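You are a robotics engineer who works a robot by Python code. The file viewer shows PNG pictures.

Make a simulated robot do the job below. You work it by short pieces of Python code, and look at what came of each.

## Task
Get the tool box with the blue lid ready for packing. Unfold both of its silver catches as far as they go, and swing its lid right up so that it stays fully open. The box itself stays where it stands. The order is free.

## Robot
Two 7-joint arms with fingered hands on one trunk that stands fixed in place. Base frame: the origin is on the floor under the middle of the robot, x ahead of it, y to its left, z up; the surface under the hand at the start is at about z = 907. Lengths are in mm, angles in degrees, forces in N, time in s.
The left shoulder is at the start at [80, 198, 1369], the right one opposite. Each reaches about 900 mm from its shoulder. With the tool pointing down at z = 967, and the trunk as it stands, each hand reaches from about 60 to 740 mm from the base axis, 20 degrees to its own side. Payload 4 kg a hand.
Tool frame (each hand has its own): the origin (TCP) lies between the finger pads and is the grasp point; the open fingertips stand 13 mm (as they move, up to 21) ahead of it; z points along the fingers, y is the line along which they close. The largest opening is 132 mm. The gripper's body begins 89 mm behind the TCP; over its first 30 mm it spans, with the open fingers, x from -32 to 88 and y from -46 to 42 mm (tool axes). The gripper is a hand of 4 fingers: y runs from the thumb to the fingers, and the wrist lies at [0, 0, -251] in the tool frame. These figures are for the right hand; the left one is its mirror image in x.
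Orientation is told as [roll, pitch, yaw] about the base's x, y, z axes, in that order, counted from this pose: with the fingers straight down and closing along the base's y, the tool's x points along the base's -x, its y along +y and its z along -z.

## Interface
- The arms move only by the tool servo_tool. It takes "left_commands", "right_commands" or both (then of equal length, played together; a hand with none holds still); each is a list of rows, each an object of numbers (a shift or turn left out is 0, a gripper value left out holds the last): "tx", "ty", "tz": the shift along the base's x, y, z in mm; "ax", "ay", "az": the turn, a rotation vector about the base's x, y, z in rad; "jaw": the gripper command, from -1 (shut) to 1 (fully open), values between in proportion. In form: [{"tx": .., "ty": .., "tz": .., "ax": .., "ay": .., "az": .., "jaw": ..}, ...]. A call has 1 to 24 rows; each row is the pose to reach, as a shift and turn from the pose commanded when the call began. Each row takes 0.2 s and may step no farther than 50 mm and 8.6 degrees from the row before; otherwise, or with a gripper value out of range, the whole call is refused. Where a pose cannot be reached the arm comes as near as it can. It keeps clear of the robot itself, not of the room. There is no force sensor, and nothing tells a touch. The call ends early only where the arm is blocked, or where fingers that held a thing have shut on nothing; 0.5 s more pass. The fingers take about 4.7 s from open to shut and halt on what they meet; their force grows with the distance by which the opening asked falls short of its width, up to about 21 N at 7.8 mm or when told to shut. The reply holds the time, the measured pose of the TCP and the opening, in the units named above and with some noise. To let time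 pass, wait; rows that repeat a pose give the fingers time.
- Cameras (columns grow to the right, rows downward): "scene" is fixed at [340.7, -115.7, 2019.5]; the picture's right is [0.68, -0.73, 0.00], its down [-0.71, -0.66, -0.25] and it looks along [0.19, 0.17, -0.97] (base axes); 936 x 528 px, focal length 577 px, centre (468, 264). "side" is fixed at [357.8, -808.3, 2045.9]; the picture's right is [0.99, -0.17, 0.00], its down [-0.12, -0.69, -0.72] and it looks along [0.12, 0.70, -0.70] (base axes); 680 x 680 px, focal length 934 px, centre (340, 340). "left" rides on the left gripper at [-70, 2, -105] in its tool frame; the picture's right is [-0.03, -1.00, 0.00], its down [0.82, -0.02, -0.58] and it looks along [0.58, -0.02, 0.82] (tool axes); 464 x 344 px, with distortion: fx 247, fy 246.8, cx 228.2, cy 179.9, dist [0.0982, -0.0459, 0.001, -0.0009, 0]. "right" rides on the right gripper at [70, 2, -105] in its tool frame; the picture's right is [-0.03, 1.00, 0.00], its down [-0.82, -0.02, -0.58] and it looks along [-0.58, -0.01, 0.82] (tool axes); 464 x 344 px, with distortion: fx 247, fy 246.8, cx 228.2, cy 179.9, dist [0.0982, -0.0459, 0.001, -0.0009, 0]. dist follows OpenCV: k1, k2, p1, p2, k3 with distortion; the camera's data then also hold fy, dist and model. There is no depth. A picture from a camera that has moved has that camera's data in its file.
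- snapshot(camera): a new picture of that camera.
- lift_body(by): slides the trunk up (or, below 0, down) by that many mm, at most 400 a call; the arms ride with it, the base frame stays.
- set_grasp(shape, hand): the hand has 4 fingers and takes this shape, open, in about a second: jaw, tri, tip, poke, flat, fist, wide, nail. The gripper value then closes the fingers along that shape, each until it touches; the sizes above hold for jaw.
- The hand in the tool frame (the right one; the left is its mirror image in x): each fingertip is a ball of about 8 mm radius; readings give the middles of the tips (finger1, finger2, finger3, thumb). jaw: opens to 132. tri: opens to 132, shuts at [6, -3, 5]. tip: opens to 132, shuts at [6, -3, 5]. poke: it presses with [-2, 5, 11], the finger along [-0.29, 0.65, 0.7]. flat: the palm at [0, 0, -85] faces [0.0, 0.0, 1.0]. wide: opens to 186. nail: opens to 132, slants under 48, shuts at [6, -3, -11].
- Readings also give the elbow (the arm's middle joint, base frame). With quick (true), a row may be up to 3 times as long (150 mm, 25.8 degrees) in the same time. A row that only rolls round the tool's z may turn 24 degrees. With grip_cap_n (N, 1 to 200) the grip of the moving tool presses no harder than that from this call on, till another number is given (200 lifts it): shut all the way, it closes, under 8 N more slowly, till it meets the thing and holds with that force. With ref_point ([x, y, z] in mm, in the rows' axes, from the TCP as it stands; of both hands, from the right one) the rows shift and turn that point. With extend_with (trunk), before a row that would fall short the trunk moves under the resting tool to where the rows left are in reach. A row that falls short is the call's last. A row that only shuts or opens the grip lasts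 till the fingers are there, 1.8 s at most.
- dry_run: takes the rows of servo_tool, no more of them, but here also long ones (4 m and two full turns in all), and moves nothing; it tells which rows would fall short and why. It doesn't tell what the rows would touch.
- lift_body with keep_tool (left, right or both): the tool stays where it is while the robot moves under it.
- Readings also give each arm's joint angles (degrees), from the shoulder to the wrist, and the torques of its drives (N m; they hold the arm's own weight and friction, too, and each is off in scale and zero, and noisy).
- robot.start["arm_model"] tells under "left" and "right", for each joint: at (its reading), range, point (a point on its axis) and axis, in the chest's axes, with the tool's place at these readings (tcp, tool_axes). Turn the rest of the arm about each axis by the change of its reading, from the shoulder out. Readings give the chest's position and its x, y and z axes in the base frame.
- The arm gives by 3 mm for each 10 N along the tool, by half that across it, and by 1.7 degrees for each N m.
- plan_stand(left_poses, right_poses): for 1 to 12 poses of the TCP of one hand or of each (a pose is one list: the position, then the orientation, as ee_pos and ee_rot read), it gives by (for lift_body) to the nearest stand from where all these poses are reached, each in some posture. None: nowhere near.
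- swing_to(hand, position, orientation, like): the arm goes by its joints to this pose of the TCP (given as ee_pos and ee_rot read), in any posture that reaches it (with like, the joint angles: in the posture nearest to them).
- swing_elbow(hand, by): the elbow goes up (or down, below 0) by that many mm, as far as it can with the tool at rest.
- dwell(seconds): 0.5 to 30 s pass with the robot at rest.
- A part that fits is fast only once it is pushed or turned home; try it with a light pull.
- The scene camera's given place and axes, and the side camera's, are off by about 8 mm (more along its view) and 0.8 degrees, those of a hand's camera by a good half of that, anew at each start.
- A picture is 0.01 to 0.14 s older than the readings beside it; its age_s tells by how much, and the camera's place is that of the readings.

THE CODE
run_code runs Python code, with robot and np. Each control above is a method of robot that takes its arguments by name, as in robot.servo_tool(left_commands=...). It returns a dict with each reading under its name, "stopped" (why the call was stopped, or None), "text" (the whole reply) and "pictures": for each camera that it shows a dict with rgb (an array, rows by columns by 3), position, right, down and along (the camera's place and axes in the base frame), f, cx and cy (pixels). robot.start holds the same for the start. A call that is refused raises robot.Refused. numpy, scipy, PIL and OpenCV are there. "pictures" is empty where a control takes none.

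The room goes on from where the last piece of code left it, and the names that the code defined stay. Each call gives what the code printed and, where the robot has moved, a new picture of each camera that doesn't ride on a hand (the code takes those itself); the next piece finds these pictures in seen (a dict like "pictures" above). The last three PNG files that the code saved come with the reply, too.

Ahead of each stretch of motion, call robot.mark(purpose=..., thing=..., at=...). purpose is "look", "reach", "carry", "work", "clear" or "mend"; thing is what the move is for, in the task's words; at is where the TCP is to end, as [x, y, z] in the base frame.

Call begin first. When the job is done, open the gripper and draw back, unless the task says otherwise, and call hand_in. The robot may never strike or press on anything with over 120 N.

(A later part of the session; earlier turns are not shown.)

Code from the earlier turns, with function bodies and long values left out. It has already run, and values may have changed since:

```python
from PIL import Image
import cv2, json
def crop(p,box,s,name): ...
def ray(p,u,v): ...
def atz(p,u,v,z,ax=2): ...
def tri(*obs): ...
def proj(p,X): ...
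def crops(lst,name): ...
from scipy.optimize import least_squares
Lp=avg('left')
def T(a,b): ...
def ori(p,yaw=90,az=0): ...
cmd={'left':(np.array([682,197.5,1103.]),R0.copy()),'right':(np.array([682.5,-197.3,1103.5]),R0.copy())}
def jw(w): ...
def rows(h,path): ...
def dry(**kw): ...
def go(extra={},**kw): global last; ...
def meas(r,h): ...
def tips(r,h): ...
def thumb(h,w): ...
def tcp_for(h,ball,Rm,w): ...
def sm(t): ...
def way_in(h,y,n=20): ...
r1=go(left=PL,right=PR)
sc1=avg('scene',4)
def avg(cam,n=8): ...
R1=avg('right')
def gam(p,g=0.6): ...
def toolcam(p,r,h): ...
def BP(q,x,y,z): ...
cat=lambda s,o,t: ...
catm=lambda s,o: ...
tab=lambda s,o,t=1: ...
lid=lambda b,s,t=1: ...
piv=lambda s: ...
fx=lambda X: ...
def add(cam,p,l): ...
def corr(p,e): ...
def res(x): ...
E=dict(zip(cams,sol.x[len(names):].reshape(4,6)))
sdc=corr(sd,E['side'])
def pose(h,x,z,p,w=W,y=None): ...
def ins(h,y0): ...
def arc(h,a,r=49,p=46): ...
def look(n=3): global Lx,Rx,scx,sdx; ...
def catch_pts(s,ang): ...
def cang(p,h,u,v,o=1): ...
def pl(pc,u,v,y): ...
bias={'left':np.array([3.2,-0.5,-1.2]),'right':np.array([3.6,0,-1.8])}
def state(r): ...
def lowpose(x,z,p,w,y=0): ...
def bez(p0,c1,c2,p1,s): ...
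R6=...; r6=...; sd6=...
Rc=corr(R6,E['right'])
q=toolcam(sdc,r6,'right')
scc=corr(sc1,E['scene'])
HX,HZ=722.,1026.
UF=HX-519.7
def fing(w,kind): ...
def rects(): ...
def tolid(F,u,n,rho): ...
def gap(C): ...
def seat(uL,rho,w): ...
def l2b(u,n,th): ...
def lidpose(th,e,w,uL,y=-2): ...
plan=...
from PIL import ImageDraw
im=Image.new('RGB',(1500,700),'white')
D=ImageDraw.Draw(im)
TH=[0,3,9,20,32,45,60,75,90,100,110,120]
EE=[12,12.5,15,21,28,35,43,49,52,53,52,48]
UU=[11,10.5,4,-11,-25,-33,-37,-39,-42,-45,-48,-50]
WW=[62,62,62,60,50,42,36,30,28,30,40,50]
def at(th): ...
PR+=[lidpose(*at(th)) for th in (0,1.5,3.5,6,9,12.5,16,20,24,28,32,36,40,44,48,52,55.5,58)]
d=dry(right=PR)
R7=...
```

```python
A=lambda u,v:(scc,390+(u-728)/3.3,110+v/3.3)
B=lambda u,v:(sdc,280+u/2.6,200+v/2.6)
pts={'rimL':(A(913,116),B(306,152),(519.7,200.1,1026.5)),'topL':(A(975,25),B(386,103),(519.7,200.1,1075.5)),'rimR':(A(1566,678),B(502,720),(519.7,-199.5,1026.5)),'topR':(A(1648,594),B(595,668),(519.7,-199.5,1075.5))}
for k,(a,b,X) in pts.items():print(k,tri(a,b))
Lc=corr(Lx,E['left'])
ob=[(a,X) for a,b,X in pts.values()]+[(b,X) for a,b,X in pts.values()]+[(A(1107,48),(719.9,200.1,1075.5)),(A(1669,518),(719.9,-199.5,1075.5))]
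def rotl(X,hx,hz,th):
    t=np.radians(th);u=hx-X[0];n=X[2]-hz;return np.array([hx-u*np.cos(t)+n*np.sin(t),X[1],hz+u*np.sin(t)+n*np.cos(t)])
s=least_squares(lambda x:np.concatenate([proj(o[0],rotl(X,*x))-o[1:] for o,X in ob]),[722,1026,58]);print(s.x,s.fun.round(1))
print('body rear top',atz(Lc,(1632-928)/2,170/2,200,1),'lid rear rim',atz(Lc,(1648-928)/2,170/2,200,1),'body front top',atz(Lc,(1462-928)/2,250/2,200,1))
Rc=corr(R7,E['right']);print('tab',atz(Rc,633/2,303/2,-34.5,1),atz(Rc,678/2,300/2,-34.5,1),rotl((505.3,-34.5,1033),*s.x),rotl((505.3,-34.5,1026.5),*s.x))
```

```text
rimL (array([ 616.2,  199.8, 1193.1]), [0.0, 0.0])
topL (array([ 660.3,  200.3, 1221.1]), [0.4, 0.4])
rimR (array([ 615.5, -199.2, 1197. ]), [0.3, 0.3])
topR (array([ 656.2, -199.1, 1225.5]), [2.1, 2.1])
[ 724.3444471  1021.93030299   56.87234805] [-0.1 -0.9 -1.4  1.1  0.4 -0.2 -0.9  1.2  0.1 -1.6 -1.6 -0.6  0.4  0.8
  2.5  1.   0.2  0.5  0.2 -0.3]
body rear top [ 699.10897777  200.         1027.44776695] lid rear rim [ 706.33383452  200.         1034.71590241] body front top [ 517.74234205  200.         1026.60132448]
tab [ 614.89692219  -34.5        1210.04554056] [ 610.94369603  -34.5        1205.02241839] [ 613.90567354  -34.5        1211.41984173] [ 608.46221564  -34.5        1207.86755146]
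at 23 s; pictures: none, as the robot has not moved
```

```python
HN=(724.3,1022.5)
def l2b(u,n,th): return rotl((HX-u,0,HZ+n),*HN,th)
def shift(P,d): return (P[0]+np.array(d,float),P[1],P[2])
ths=(60,63,66.5,70,73.5,77,80,83,86,88.5,90)
PR=[shift(lidpose(*at(th)),(-1.5-1.5*(th-58)/32,0,0)) for th in ths]
d=dry(right=PR)
if 'every row is in reach' in d['text']:
    robot.mark(purpose='work',thing='blue lid',at=[float(v) for v in PR[-1][0]])
    r8=go(right=PR);print(tips(r8,'right'),cmd['right'][0])
    def look2():
        look()
        crops([(gam(Rx),(0,0,464,344),2),(gam(Lx),(0,0,464,344),2)],'a.png')
        crops([(sdx,(280,200,560,640),2.6),(scx,(390,60,760,400),3)],'b.png')
    look2()
```

```text
every row is in reach
right fingertips at the last pose, as now bent (base frame): [[761.0, -20.0, 1184.0], [760.0, 16.0, 1182.0], [802.0, 16.0, 1214.0], [801.0, -21.0, 1215.0]]
time_s: 25.3
left_ee_pos: [418.5, 217.0, 1073.0]
left_ee_rot: [-46.0, 0.0, 90.1]
left_width: 114.0
left_shape: jaw
left_fingertips: [[-18.1, 65.0, 5.3], [18.1, 64.8, 4.5], [17.8, -64.7, 4.6], [-18.9, -64.7, 4.9]]
left_joint angles: [6.5, -44.9, 39.8, 136.2, 152.6, 102.7, -36.9]
left_joint torques: [0.53, 1.96, 6.89, 6.69, 0.02, -0.71, -0.29]
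left_elbow: [-17.2, 185.6, 1074.2]
right_ee_pos: [779.4, -2.3, 1202.8]
right_ee_rot: [-38.2, -0.1, 89.8]
right_width: 29.2
right_shape: jaw
right_fingertips: [[17.0, 22.2, 4.9], [-17.6, 21.7, 4.9], [-16.8, -23.5, 5.5], [17.7, -23.6, 4.9]]
right_joint angles: [-19.8, 47.7, 38.2, 35.1, 136.2, 101.9, -14.4]
right_joint torques: [-0.22, 19.54, 11.72, 4.71, -0.2, -0.59, 0.05]
right_elbow: [356.1, -97.0, 1278.5]
right joints allow a turn about the tool's z of: [190.0, -160.0]
trunk travel left (down, up): [-774.0, 66.0]
chest position: [3.1, 2.4, 1364.8]
chest axes: [[1.0, 0.0001, -0.0024], [-0.0001, 1.0, -0.0008], [0.0024, 0.0008, 1.0]]
[[ 764.9  -19.2 1185.2]
 [ 765.4   15.4 1185.6]
 [ 801.3   14.4 1213. ]
 [ 800.9  -20.1 1213.5]] [ 778.3          -2.         1202.58460623]
at 25 s; pictures: scene, side, a.png, b.png
```

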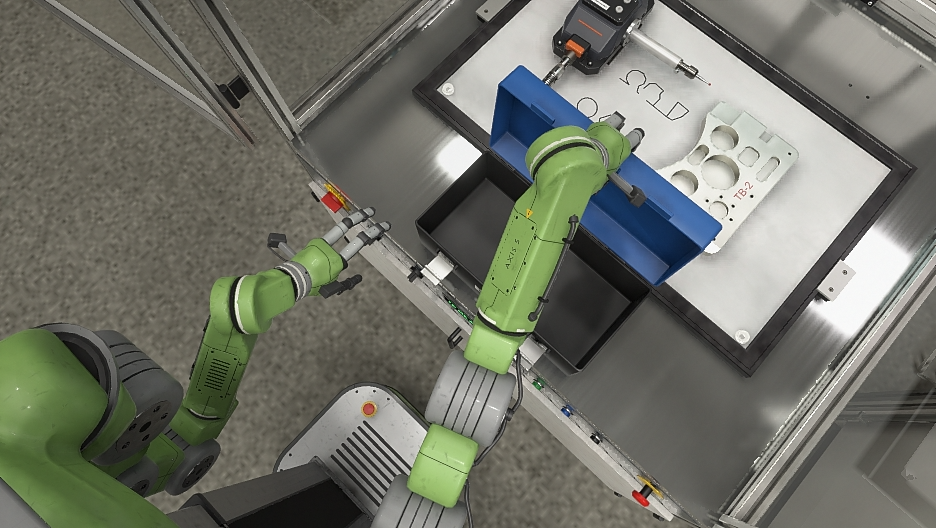

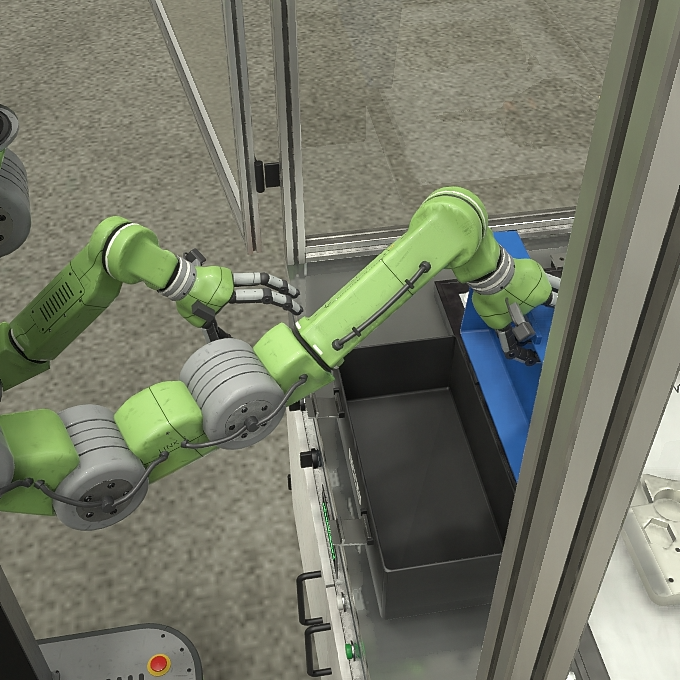

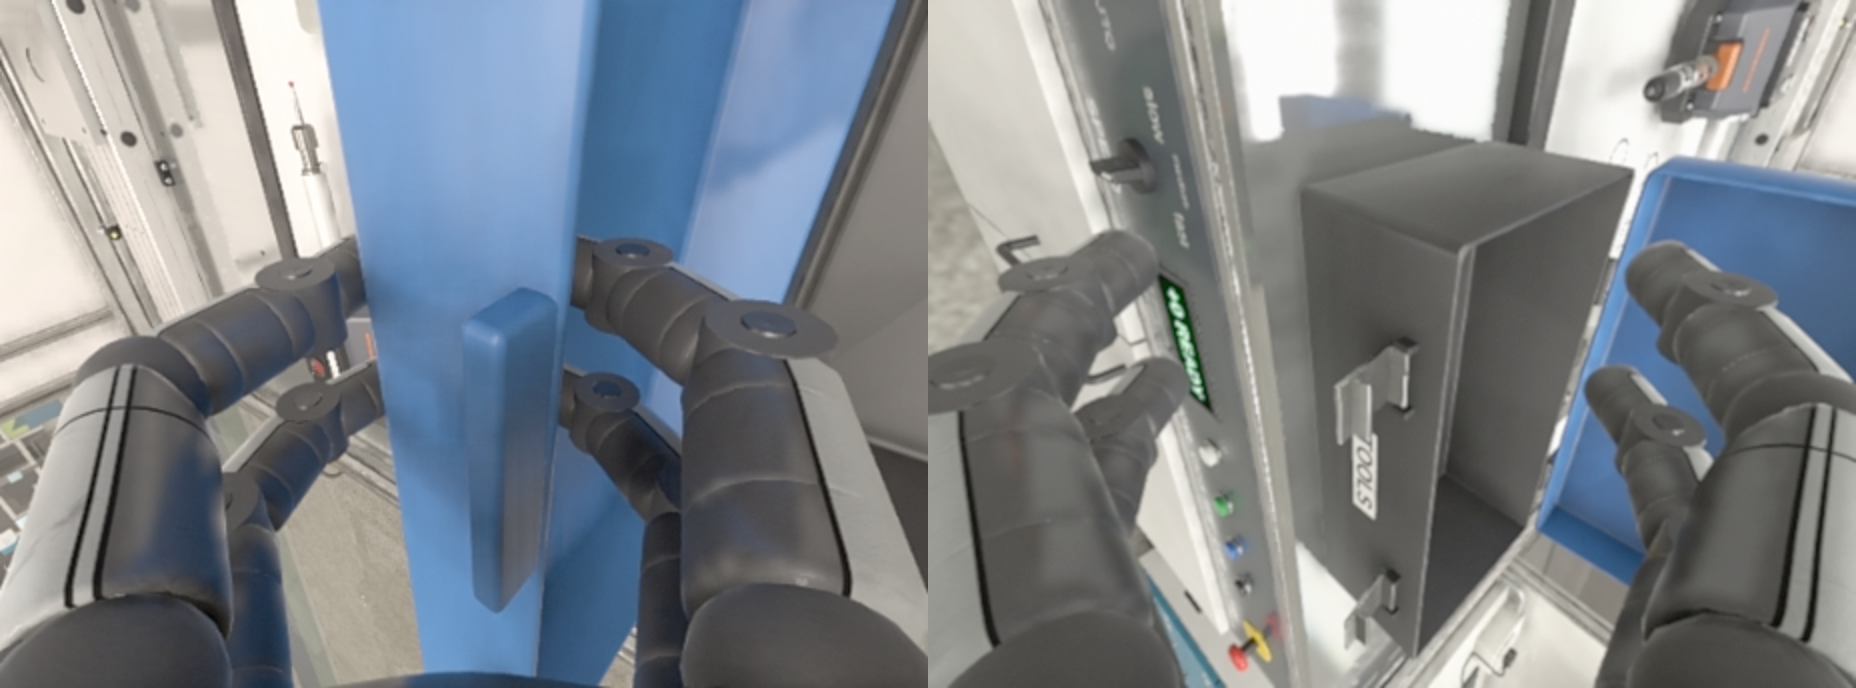

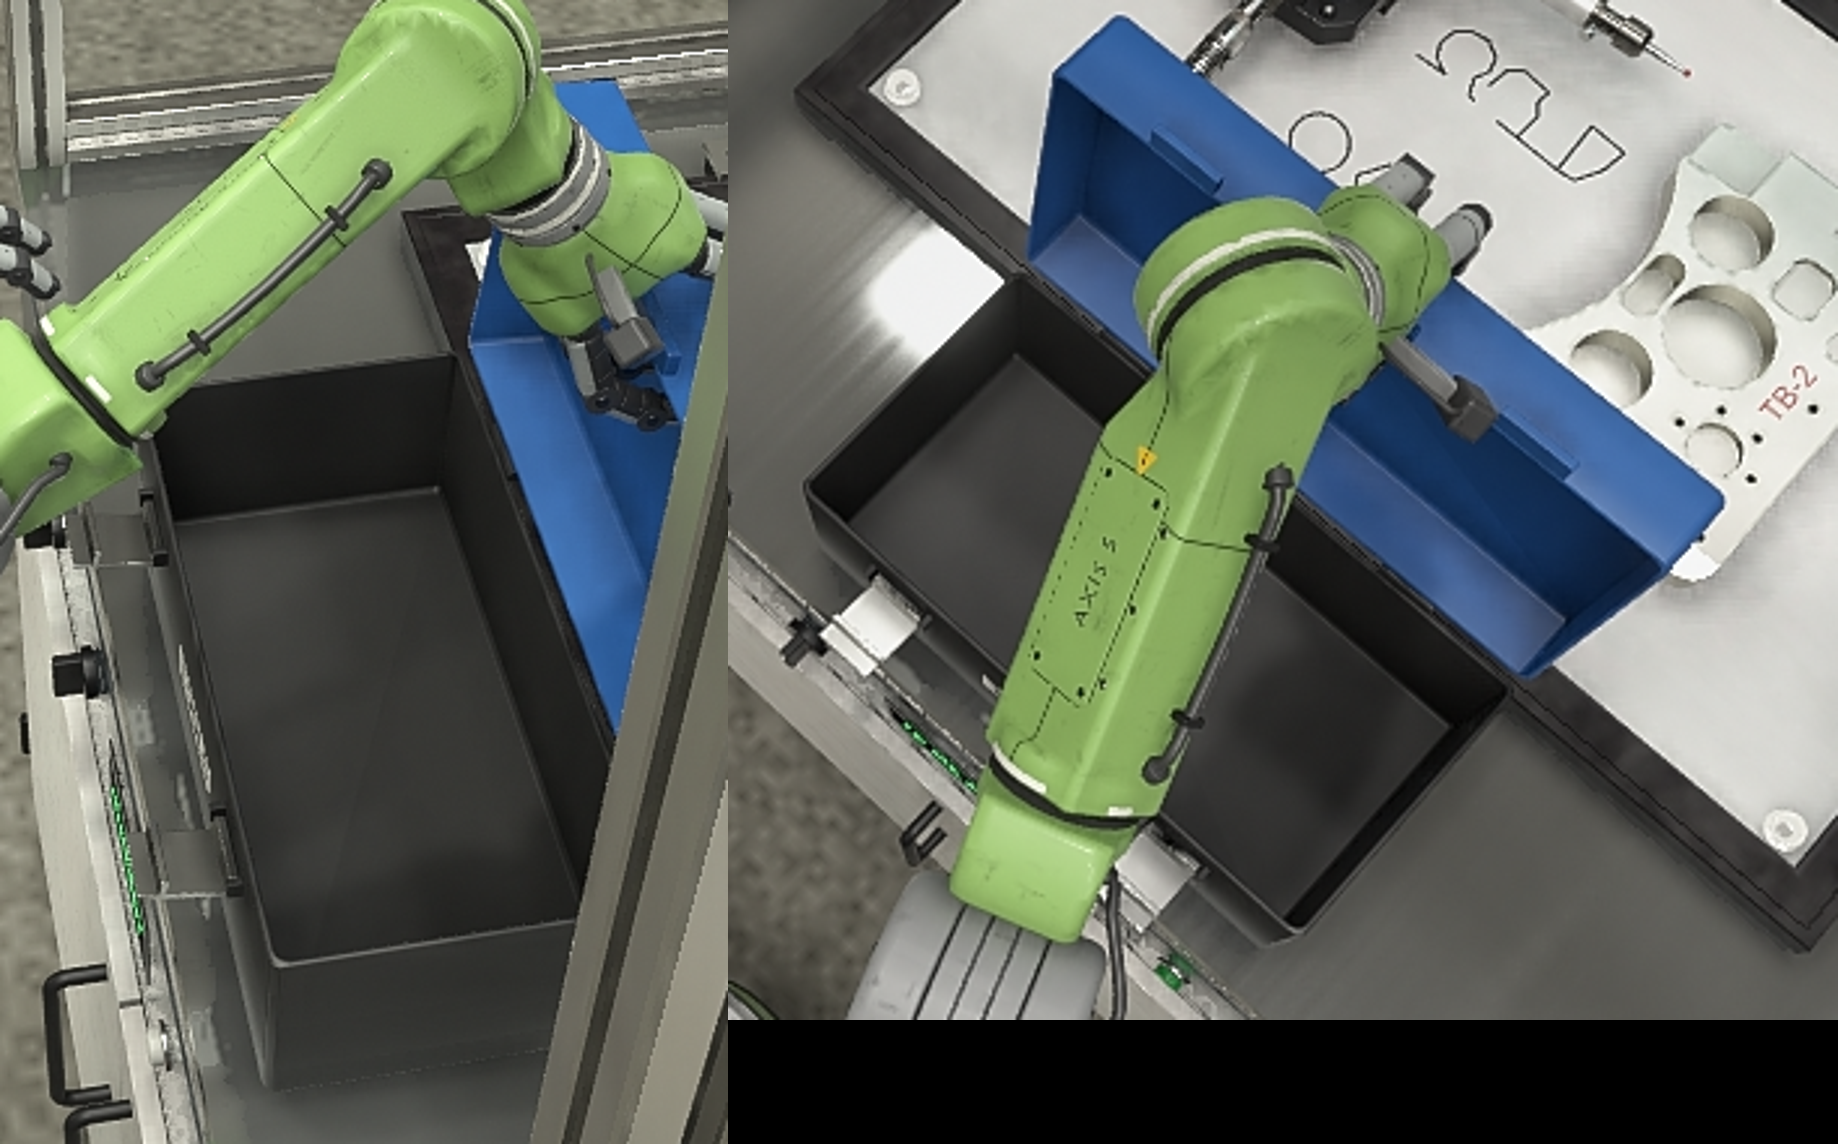

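```python
def lidmask(p):
    a=p['rgb'].astype(float);return (a[...,2]-a[...,0]>25)&(a[...,2]>1.25*a[...,0])
def lidangle(p):
    m=lidmask(p);best=[]
    for th in np.arange(80,130,.25):
        P=np.array([proj(scc,rotl((x,y,z),*HN,th)) for x in(520.5,719.5) for y in(-199,199.6) for z in(1026.5,1075.5)])-.5
        k=np.zeros(m.shape,np.uint8);cv2.fillConvexPoly(k,cv2.convexHull((P*16).round().astype(np.int32)),255,cv2.LINE_AA,4);k=k/255.
        e=np.abs(k-m);best.append((e[30:150,470:560].sum()+e[170:300,660:780].sum(),th))
    return min(best)
print(lidangle(scx))
Rc=corr(Rx,E['right']);print('tab',atz(Rc,465/2,322/2,-34.5,1),atz(Rc,500/2,340/2,-34.5,1),[rotl((505.3,-34.5,1026.5),*HN,t).round(1) for t in(90,92,94)])
def b2l(p,th):
    X=rotl(p,*HN,-th);return HX-X[0],X[2]-HZ
def gaps(p,e,w,th):
    u,n=b2l(p,th);return [round(gap(tolid(fing(w,k),u,n,e-th)),1) for k in 'ltu'],round(UF-tolid(fing(w,'t'),u,n,e-th)[0,0],1)
for th in(90,91,92,93,94):print(th,gaps(np.array(r8['right_ee_pos']),51.8,29.2,th))
def uppose(th,e,w,ins):
    r=np.radians(e-th);u=UF-ins-(-(w/2+8)*np.sin(r)-5*np.cos(r));U=np.r_[fing(w,'t'),fing(w,'u')];n=90
    while gap(tolid(U,u,n,e-th))>0:n-=.25
    p=l2b(u,n,th);p[1]=-2;return p,ori(90-e),w
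cand=[(94,52,30,16),(97,52,38,15),(100,52,46,14),(103,52,54,13),(106,52,60,12),(109,52,66,11),(112,52,72,10),(115,52,78,9),(118,52,82,8)]
for c in cand:
    p=uppose(*c)[0];print(c,p.round(),gaps(p,c[1],c[2],c[0]),'lid may lag by',[k for k in range(0,20) if gaps(p,c[1],c[2],c[0]-k)[0][0]<=0][:1])
    q=ori(90-c[1]).T@(rotl((505.3,0,1026.5),*HN,c[0])-p);print('   tab in tool',q.round())
d=dry(right=[uppose(*c) for c in cand])
```

```text
(np.float64(641.7372549019608), np.float64(93.25))
tab [ 746.81921231  -34.5        1239.21609507] [ 740.07036786  -34.5        1240.32236747] [array([ 728.3,  -34.5, 1241.5]), array([ 735.9,  -34.5, 1241.2]), array([ 743.6,  -34.5, 1240.7])]
90 ([np.float64(2.1), np.float64(9.0), np.float64(14.5)], np.float64(14.3))
91 ([np.float64(4.9), np.float64(6.5), np.float64(11.1)], np.float64(13.0))
92 ([np.float64(7.8), np.float64(3.6), np.float64(7.8)], np.float64(11.7))
93 ([np.float64(10.6), np.float64(0.5), np.float64(4.4)], np.float64(10.5))
94 ([np.float64(13.5), np.float64(-2.5), np.float64(1.0)], np.float64(9.4))
(94, 52, 30, 16) [ 785.   -2. 1196.] ([np.float64(8.2), np.float64(-0.1), np.float64(6.7)], np.float64(16.0)) lid may lag by [3]
   tab in tool [ -2.   5. -61.]
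(97, 52, 38, 15) [ 793.   -2. 1189.] ([np.float64(10.1), np.float64(-0.1), np.float64(7.2)], np.float64(15.0)) lid may lag by [4]
   tab in tool [ -2.  -1. -63.]
(100, 52, 46, 14) [ 802.   -2. 1182.] ([np.float64(11.0), np.float64(-0.0), np.float64(7.7)], np.float64(14.0)) lid may lag by [5]
   tab in tool [ -2.  -6. -65.]
(103, 52, 54, 13) [ 810.   -2. 1175.] ([np.float64(11.4), np.float64(-0.1), np.float64(8.0)], np.float64(13.0)) lid may lag by [5]
   tab in tool [ -2. -12. -68.]
(106, 52, 60, 12) [ 818.   -2. 1167.] ([np.float64(10.3), np.float64(-0.2), np.float64(8.0)], np.float64(12.0)) lid may lag by [5]
   tab in tool [ -2. -17. -69.]
(109, 52, 66, 11) [ 826.   -2. 1159.] ([np.float64(8.6), np.float64(-0.2), np.float64(5.9)], np.float64(11.0)) lid may lag by [4]
   tab in tool [ -2. -22. -71.]
(112, 52, 72, 10) [ 853.   -2. 1142.] ([np.float64(-8.0), np.float64(-0.0), np.float64(-0.0)], np.float64(10.0)) lid may lag by [0]
   tab in tool [ -2. -17. -91.]
(115, 52, 78, 9) [ 869.   -2. 1127.] ([np.float64(-8.0), np.float64(-0.1), np.float64(-0.1)], np.float64(9.0)) lid may lag by [0]
   tab in tool [  -2.  -19. -102.]
(118, 52, 82, 8) [ 877.   -2. 1116.] ([np.float64(-9.5), np.float64(-0.0), np.float64(-0.0)], np.float64(8.0)) lid may lag by [0]
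   tab in tool [  -2.  -24. -106.]
right hand would fall short: row 8, 9 (row 8: the arm is stretched; short by 21.0 mm and 0.0 degrees; no clear posture reaches the last pose from here; with extend_with the robot looks for a place from which the rows are in reach)
right fingertips at the last pose, as now bent (base frame): [[862.0, -20.0, 1099.0], [862.0, 16.0, 1099.0], [898.0, 16.0, 1126.0], [898.0, -20.0, 1126.0]]
at 25 s; pictures: scene, side
```

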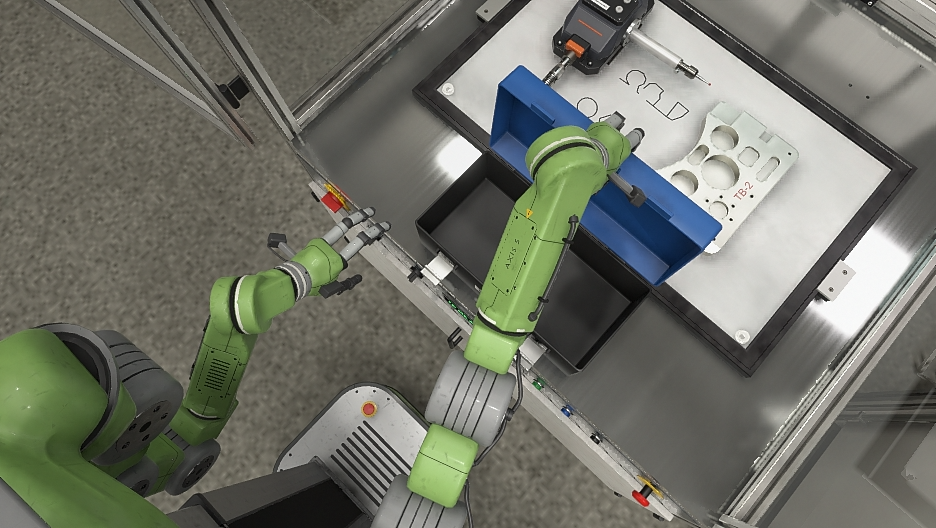

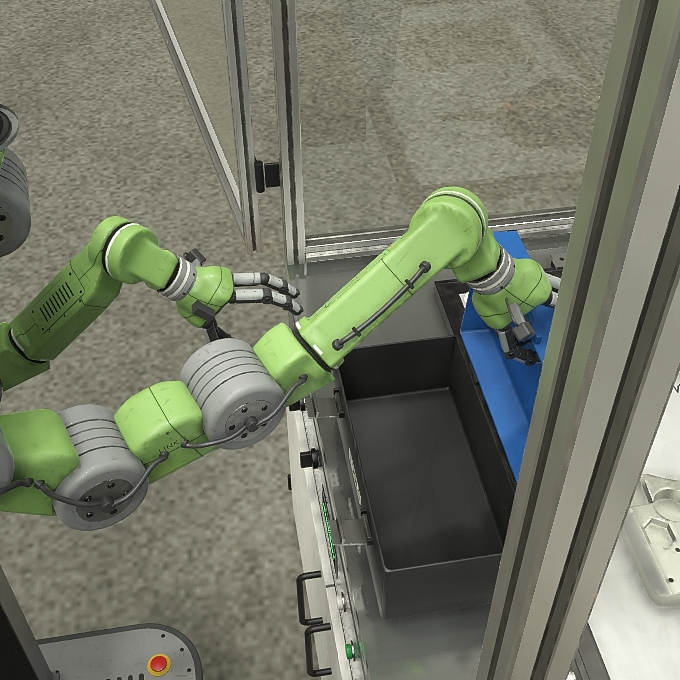

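```python
def uppose(th,e,w,ins):
    r=np.radians(e-th);u=UF-ins-(-(w/2+8)*np.sin(r)-5*np.cos(r));U=np.r_[fing(w,'t'),fing(w,'u')];n=90
    while gap(tolid(U,u,n,e-th))>0 and n>-40:n-=.25
    p=l2b(u,n,th);p[1]=-2;return p,ori(90-e),w
def chk(c):
    p=uppose(*c)[0];g=gaps(p,c[1],c[2],c[0])
    q=[ori(90-c[1]).T@(rotl((505.3,0,1026.5),*HN,t)-p) for t in (c[0],min(c[0],100))]
    print(np.round(c,1),p.round(),np.array(g[0]),'lag',[k for k in range(0,25) if gaps(p,c[1],c[2],c[0]-k)[0][0]<=0][:1],'tab',q[0].round(),q[1].round())
cand=[(94,52.5,33,10),(96,54,43,9.5),(98,55.5,53,9),(100,57,63,8.5),(102,58,73,8),(104,59,83,7.5),(106,60,93,7),(108,61,102,6.5),(110,62,110,6),(112,62,114,4)]
for c in cand:chk(c)
d=dry(right=[uppose(*c) for c in cand])
```

```text
[94.  52.5 33.  10. ] [ 781.   -2. 1201.] [13.5 -0.   4. ] lag [5] tab [ -2.   6. -54.] [ -2.   6. -54.]
[96.  54.  43.   9.5] [ 784.   -2. 1196.] [20.1 -0.2  4. ] lag [8] tab [ -2.   1. -54.] [ -2.   1. -54.]
[98.  55.5 53.   9. ] [ 787.   -2. 1191.] [26.1 -0.1  4.5] lag [9] tab [ -2.  -4. -55.] [ -2.  -4. -55.]
[100.   57.   63.    8.5] [ 790.   -2. 1186.] [32.  -0.   4.9] lag [11] tab [ -2.  -8. -56.] [ -2.  -8. -56.]
[102  58  73   8] [ 792.   -2. 1181.] [37.5 -0.2  4.3] lag [12] tab [ -2. -13. -56.] [ -2.  -8. -62.]
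[104.   59.   83.    7.5] [ 795.   -2. 1176.] [42.2 -0.   4. ] lag [13] tab [ -2. -18. -57.] [ -2.  -7. -68.]
[106  60  93   7] [ 798.   -2. 1170.] [46.6 -0.2  2.9] lag [14] tab [ -2. -23. -58.] [ -2.  -7. -74.]
[108.   61.  102.    6.5] [ 802.   -2. 1164.] [48.3 -0.1  2.1] lag [14] tab [ -2. -27. -60.] [ -2.  -5. -81.]
[110  62 110   6] [ 806.   -2. 1158.] [49.7 -0.   1.5] lag [15] tab [ -2. -30. -62.] [ -2.  -3. -89.]
[112  62 114   4] [ 808.   -2. 1155.] [52.5 -0.   0.5] lag [16] tab [ -2. -34. -60.] [ -2.  -2. -93.]
every row is in reach
right fingertips at the last pose, as now bent (base frame): [[791.0, -20.0, 1140.0], [791.0, 16.0, 1141.0], [830.0, 16.0, 1162.0], [830.0, -20.0, 1162.0]]
at 25 s; pictures: scene, side
```

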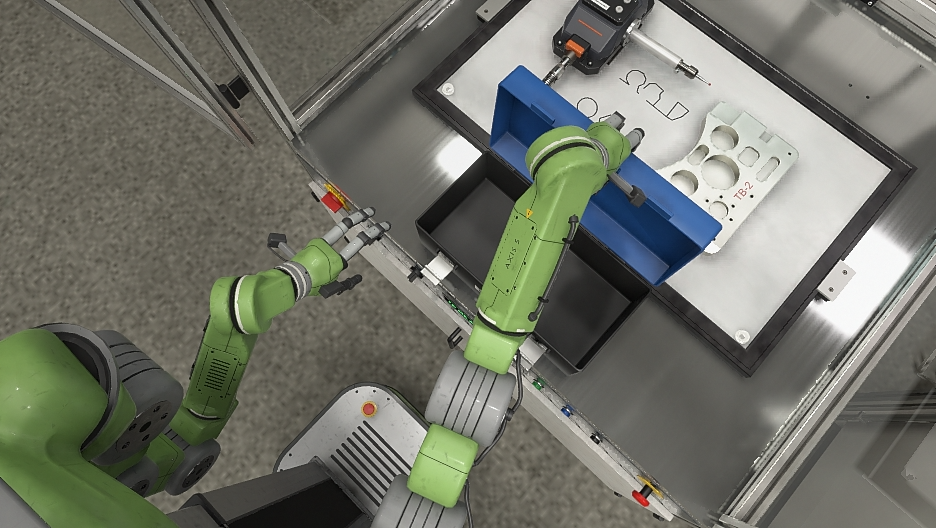

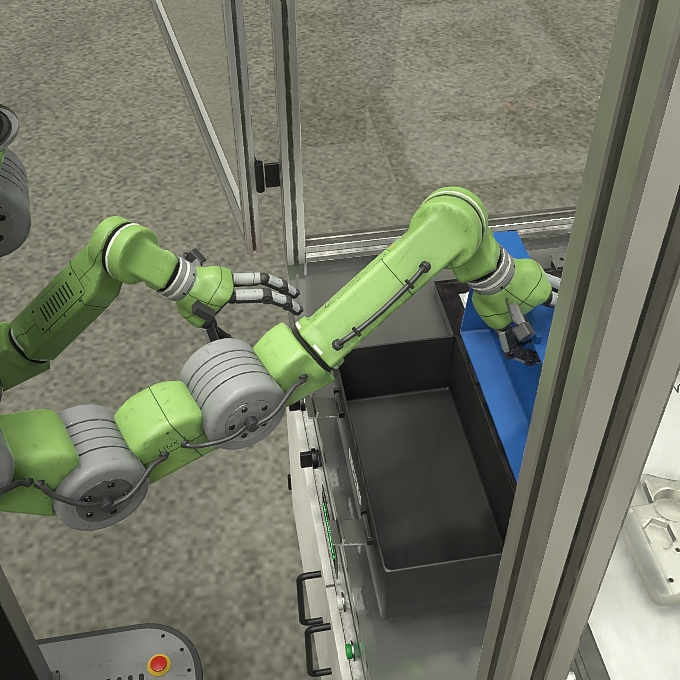

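```python
C=np.array(cand)
def cu(th): return tuple([th]+[np.interp(th,C[:,0],C[:,i]) for i in(1,2,3)])
PR=[shift(uppose(*cu(th)),(-1.2,0,0)) for th in range(94,108)]
robot.mark(purpose='work',thing='blue lid',at=[float(v) for v in PR[-1][0]])
r9=go(right=PR);print(tips(r9,'right'),cmd['right'][0])
look2();a9=lidangle(scx);print(a9,gaps(np.array(r9['right_ee_pos']),90+r9['right_ee_rot'][0],r9['right_width'],a9[1]))
```

```text
time_s: 28.7
left_ee_pos: [418.4, 216.9, 1073.1]
left_ee_rot: [-46.0, 0.0, 90.1]
left_width: 114.0
left_shape: jaw
left_fingertips: [[-18.1, 65.0, 5.3], [18.1, 64.8, 4.5], [17.8, -64.7, 4.6], [-18.9, -64.7, 4.9]]
left_joint angles: [6.5, -44.9, 39.8, 136.2, 152.6, 102.7, -37.0]
left_joint torques: [0.03, 1.49, 6.92, 7.01, 0.03, -0.78, -0.26]
left_elbow: [-17.2, 185.6, 1074.2]
right_ee_pos: [799.2, -1.6, 1166.6]
right_ee_rot: [-29.3, -0.1, 89.9]
right_width: 95.1
right_shape: jaw
right_fingertips: [[18.6, 56.3, 5.5], [-17.8, 56.2, 5.6], [-18.1, -56.3, 6.1], [19.0, -56.1, 5.0]]
right_joint angles: [-18.2, 65.8, 20.8, 22.4, 141.6, 96.9, -11.9]
right_joint torques: [-0.34, 21.96, 12.27, 5.07, -0.14, -0.74, 0.06]
right_elbow: [386.3, -95.9, 1321.9]
right joints allow a turn about the tool's z of: [180.0, -160.0]
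trunk travel left (down, up): [-774.0, 66.0]
chest position: [3.0, 2.2, 1364.8]
chest axes: [[1.0, 0.0, -0.0022], [0.0, 1.0, -0.0006], [0.0022, 0.0006, 1.0]]
[[ 752.8  -20.1 1134.2]
 [ 753.    16.3 1134.2]
 [ 851.3   16.4 1188.9]
 [ 850.5  -20.7 1189.7]] [ 798.12752916   -2.         1167.00503342]
(np.float64(344.91764705882355), np.float64(103.5)) ([np.float64(35.6), np.float64(4.4), np.float64(7.1)], np.float64(12.9))
at 29 s; pictures: scene, side, a.png, b.png
```

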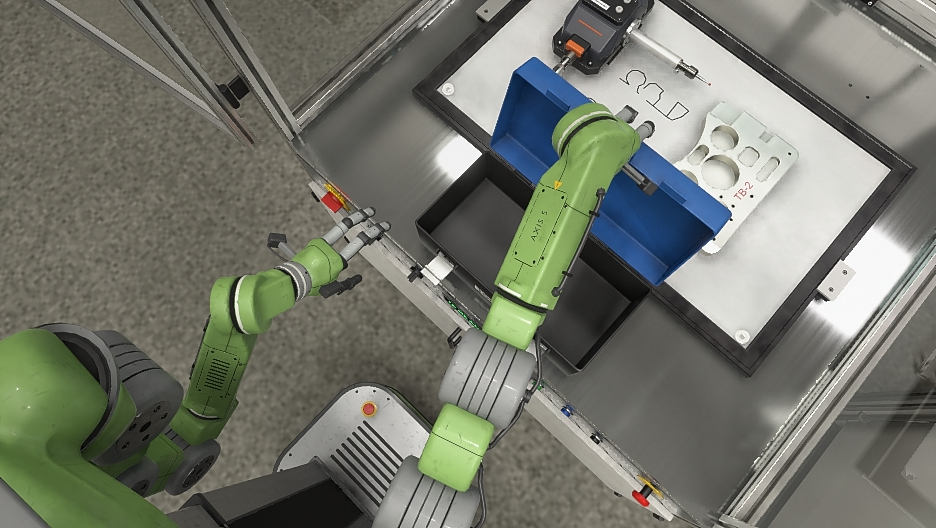

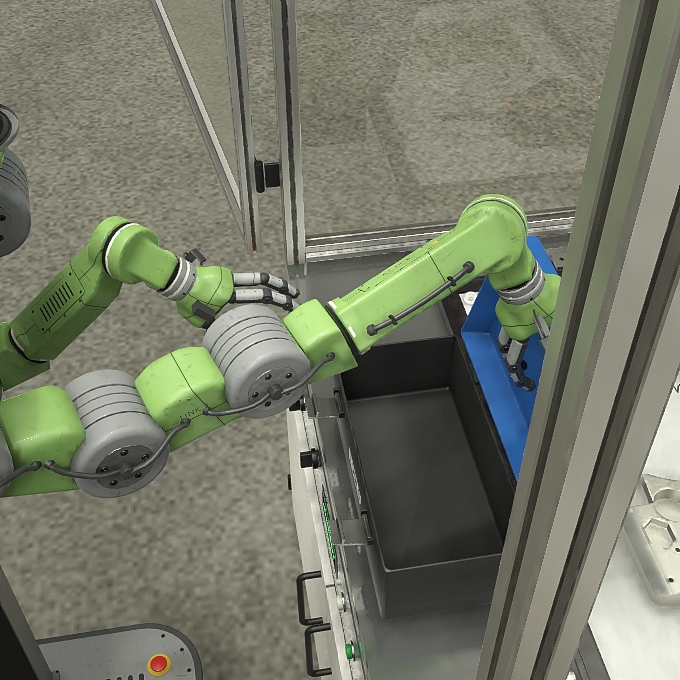

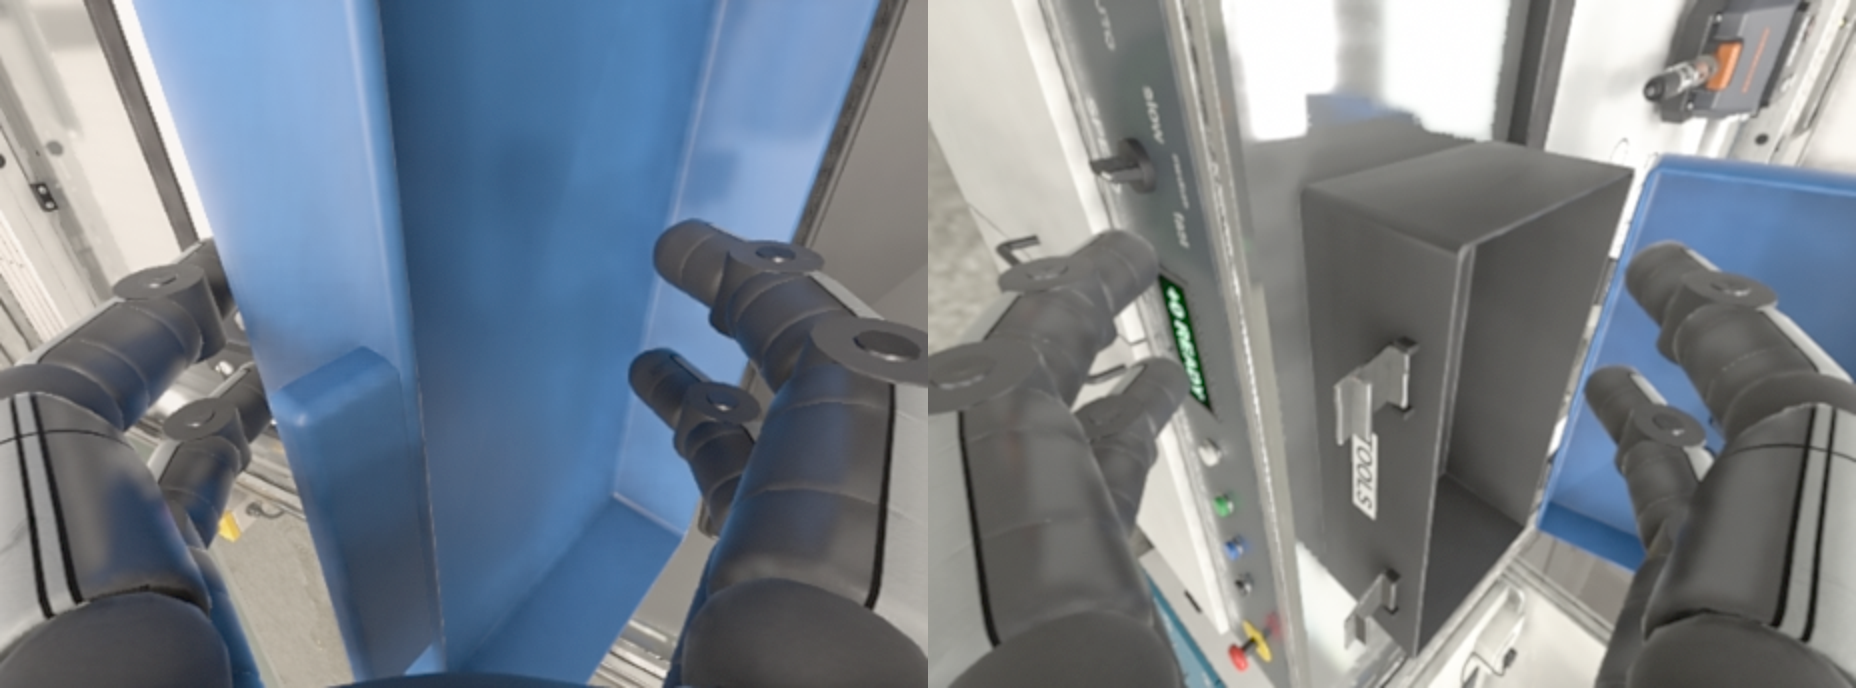

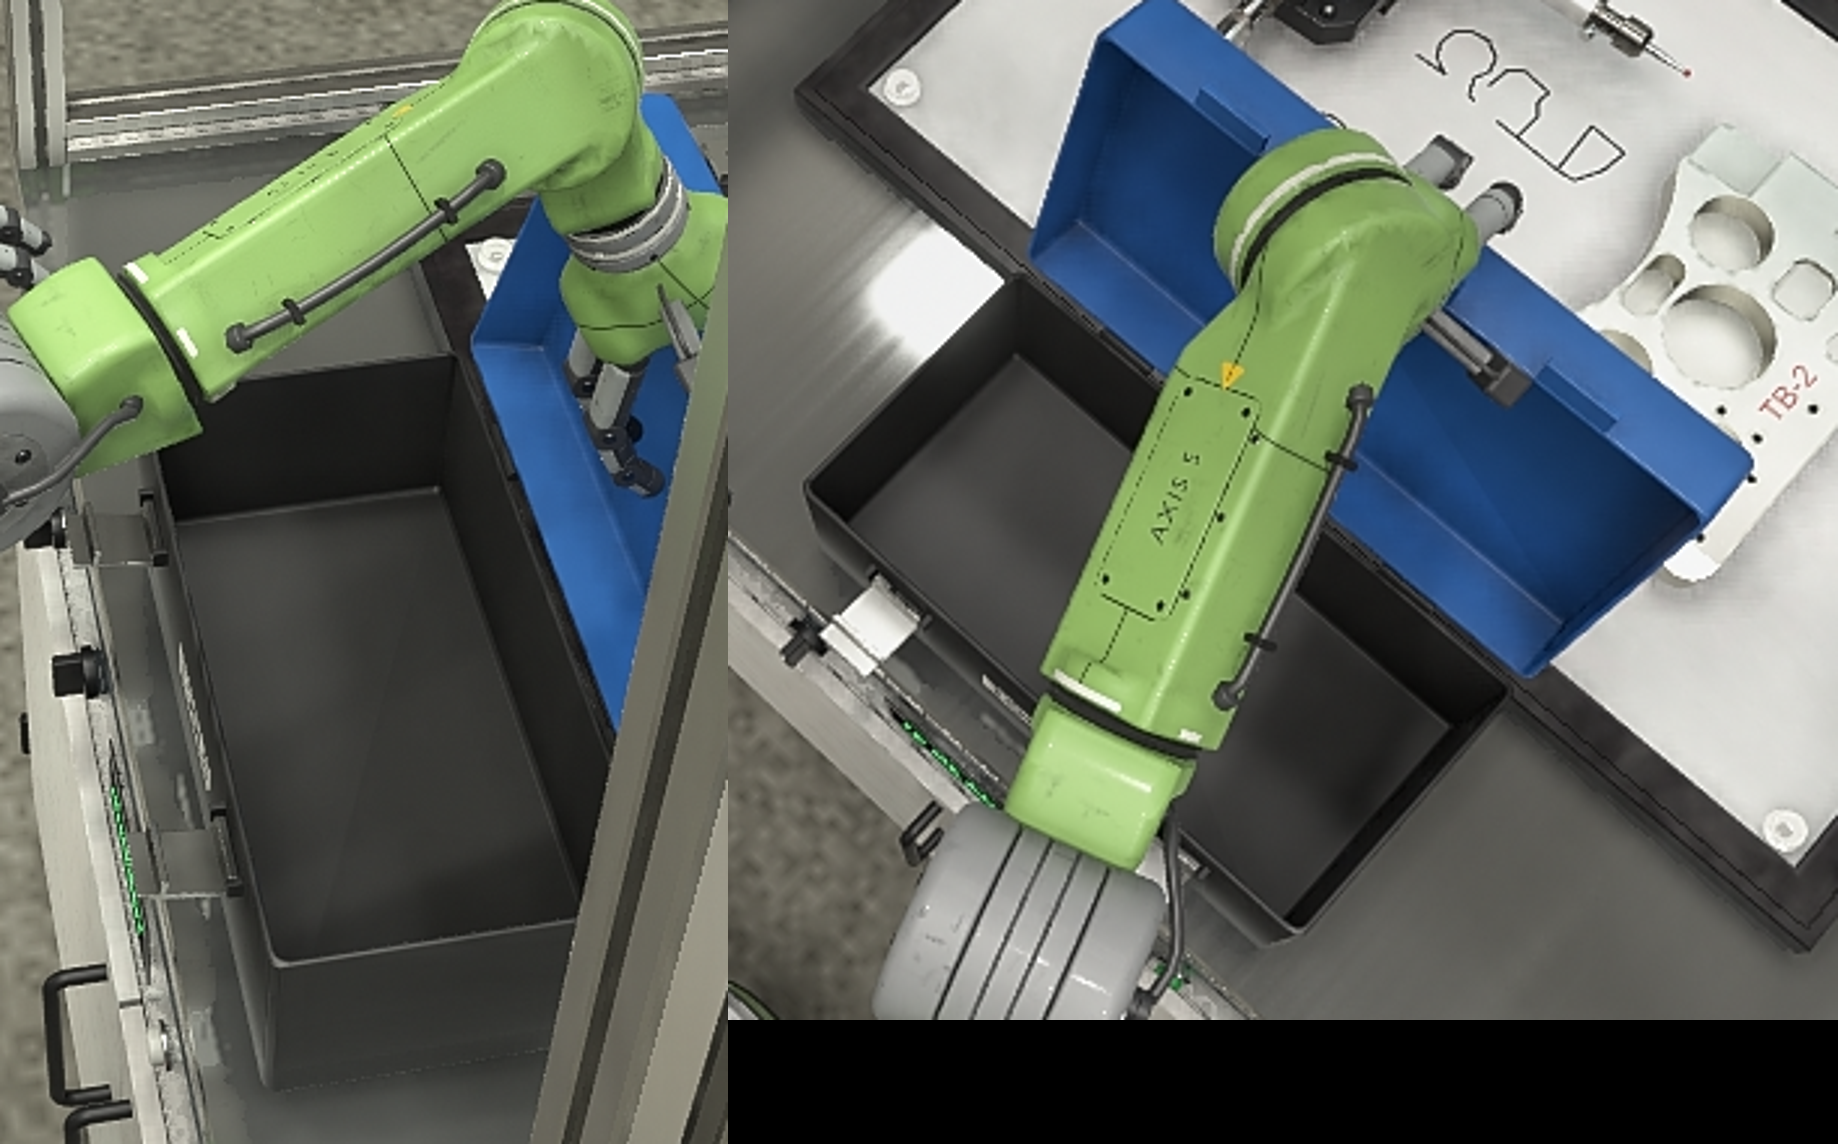

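```python
p0=cmd['right'][0];p1=np.array([560,-170,1240.]);n=20;PR=[]
for i in range(1,n+1):
    s=sm((i/n)**1.25)
    PR.append((bez(p0,p0+[-30,0,85],p1+[150,80,50],p1,s),ori(29.5+12*s),min(132,97.5+5.5*i)))
print([min(gaps(p,90-np.degrees(np.arcsin(Rm[0,2])),w,103.5)[0]) for p,Rm,w in PR])
d=dry(right=PR)
if 'every row is in reach' in d['text'] and min(min(gaps(p,90-np.degrees(np.arcsin(Rm[0,2])),w,103.5)[0]) for p,Rm,w in PR)>4:
    robot.mark(purpose='clear',thing='blue lid',at=[float(v) for v in p1])
    r10=go(right=PR)
    look2();print(lidangle(scx))
    crops([(sd6,(290,380,390,570),4),(sdx,(290,380,390,570),4),(gam(Lx),(0,0,464,344),2)],'a.png')
```

```text
[np.float64(6.1), np.float64(8.4), np.float64(11.4), np.float64(15.5), np.float64(20.8), np.float64(26.0), np.float64(31.2), np.float64(39.4), np.float64(44.3), np.float64(44.9), np.float64(48.7), np.float64(54.0), np.float64(63.0), np.float64(75.6), np.float64(91.5), np.float64(109.5), np.float64(127.7), np.float64(144.0), np.float64(155.6), np.float64(159.9)]
every row is in reach
right fingertips at the last pose, as now bent (base frame): [[521.0, -188.0, 1199.0], [522.0, -152.0, 1199.0], [606.0, -152.0, 1273.0], [605.0, -189.0, 1274.0]]
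time_s: 33.3
left_ee_pos: [418.9, 215.4, 1074.3]
left_ee_rot: [-46.0, -0.1, 90.1]
left_width: 114.0
left_shape: jaw
left_fingertips: [[-18.1, 65.0, 5.3], [18.1, 64.8, 4.5], [17.8, -64.7, 4.6], [-18.9, -64.7, 4.9]]
left_joint angles: [6.5, -47.2, 43.6, 134.1, 152.8, 102.2, -36.7]
left_joint torques: [0.13, 1.79, 6.76, 7.2, 0.03, -0.88, -0.23]
left_elbow: [-16.9, 187.3, 1078.1]
right_ee_pos: [561.8, -170.7, 1240.9]
right_ee_rot: [-41.8, -0.1, 90.1]
right_width: 131.4
right_shape: jaw
right_fingertips: [[18.2, 74.0, 4.9], [-18.7, 73.5, 4.3], [-18.1, -74.4, 5.9], [18.6, -73.6, 4.5]]
right_joint angles: [-4.8, -14.3, 86.8, 77.4, 123.9, 138.5, -50.4]
right_joint torques: [-0.47, 9.53, 10.47, 3.21, -0.07, -0.67, 0.02]
right_elbow: [209.8, -188.3, 1183.1]
right joints allow a turn about the tool's z of: [240.0, -120.0]
trunk travel left (down, up): [-774.0, 66.0]
chest position: [0.6, 0.7, 1360.9]
chest axes: [[1.0, 0.0, -0.0008], [0.0, 1.0, 0.0001], [0.0008, -0.0001, 1.0]]
(np.float64(170.68235294117648), np.float64(103.5))
at 33 s; pictures: scene, side, b.png, a.png
```

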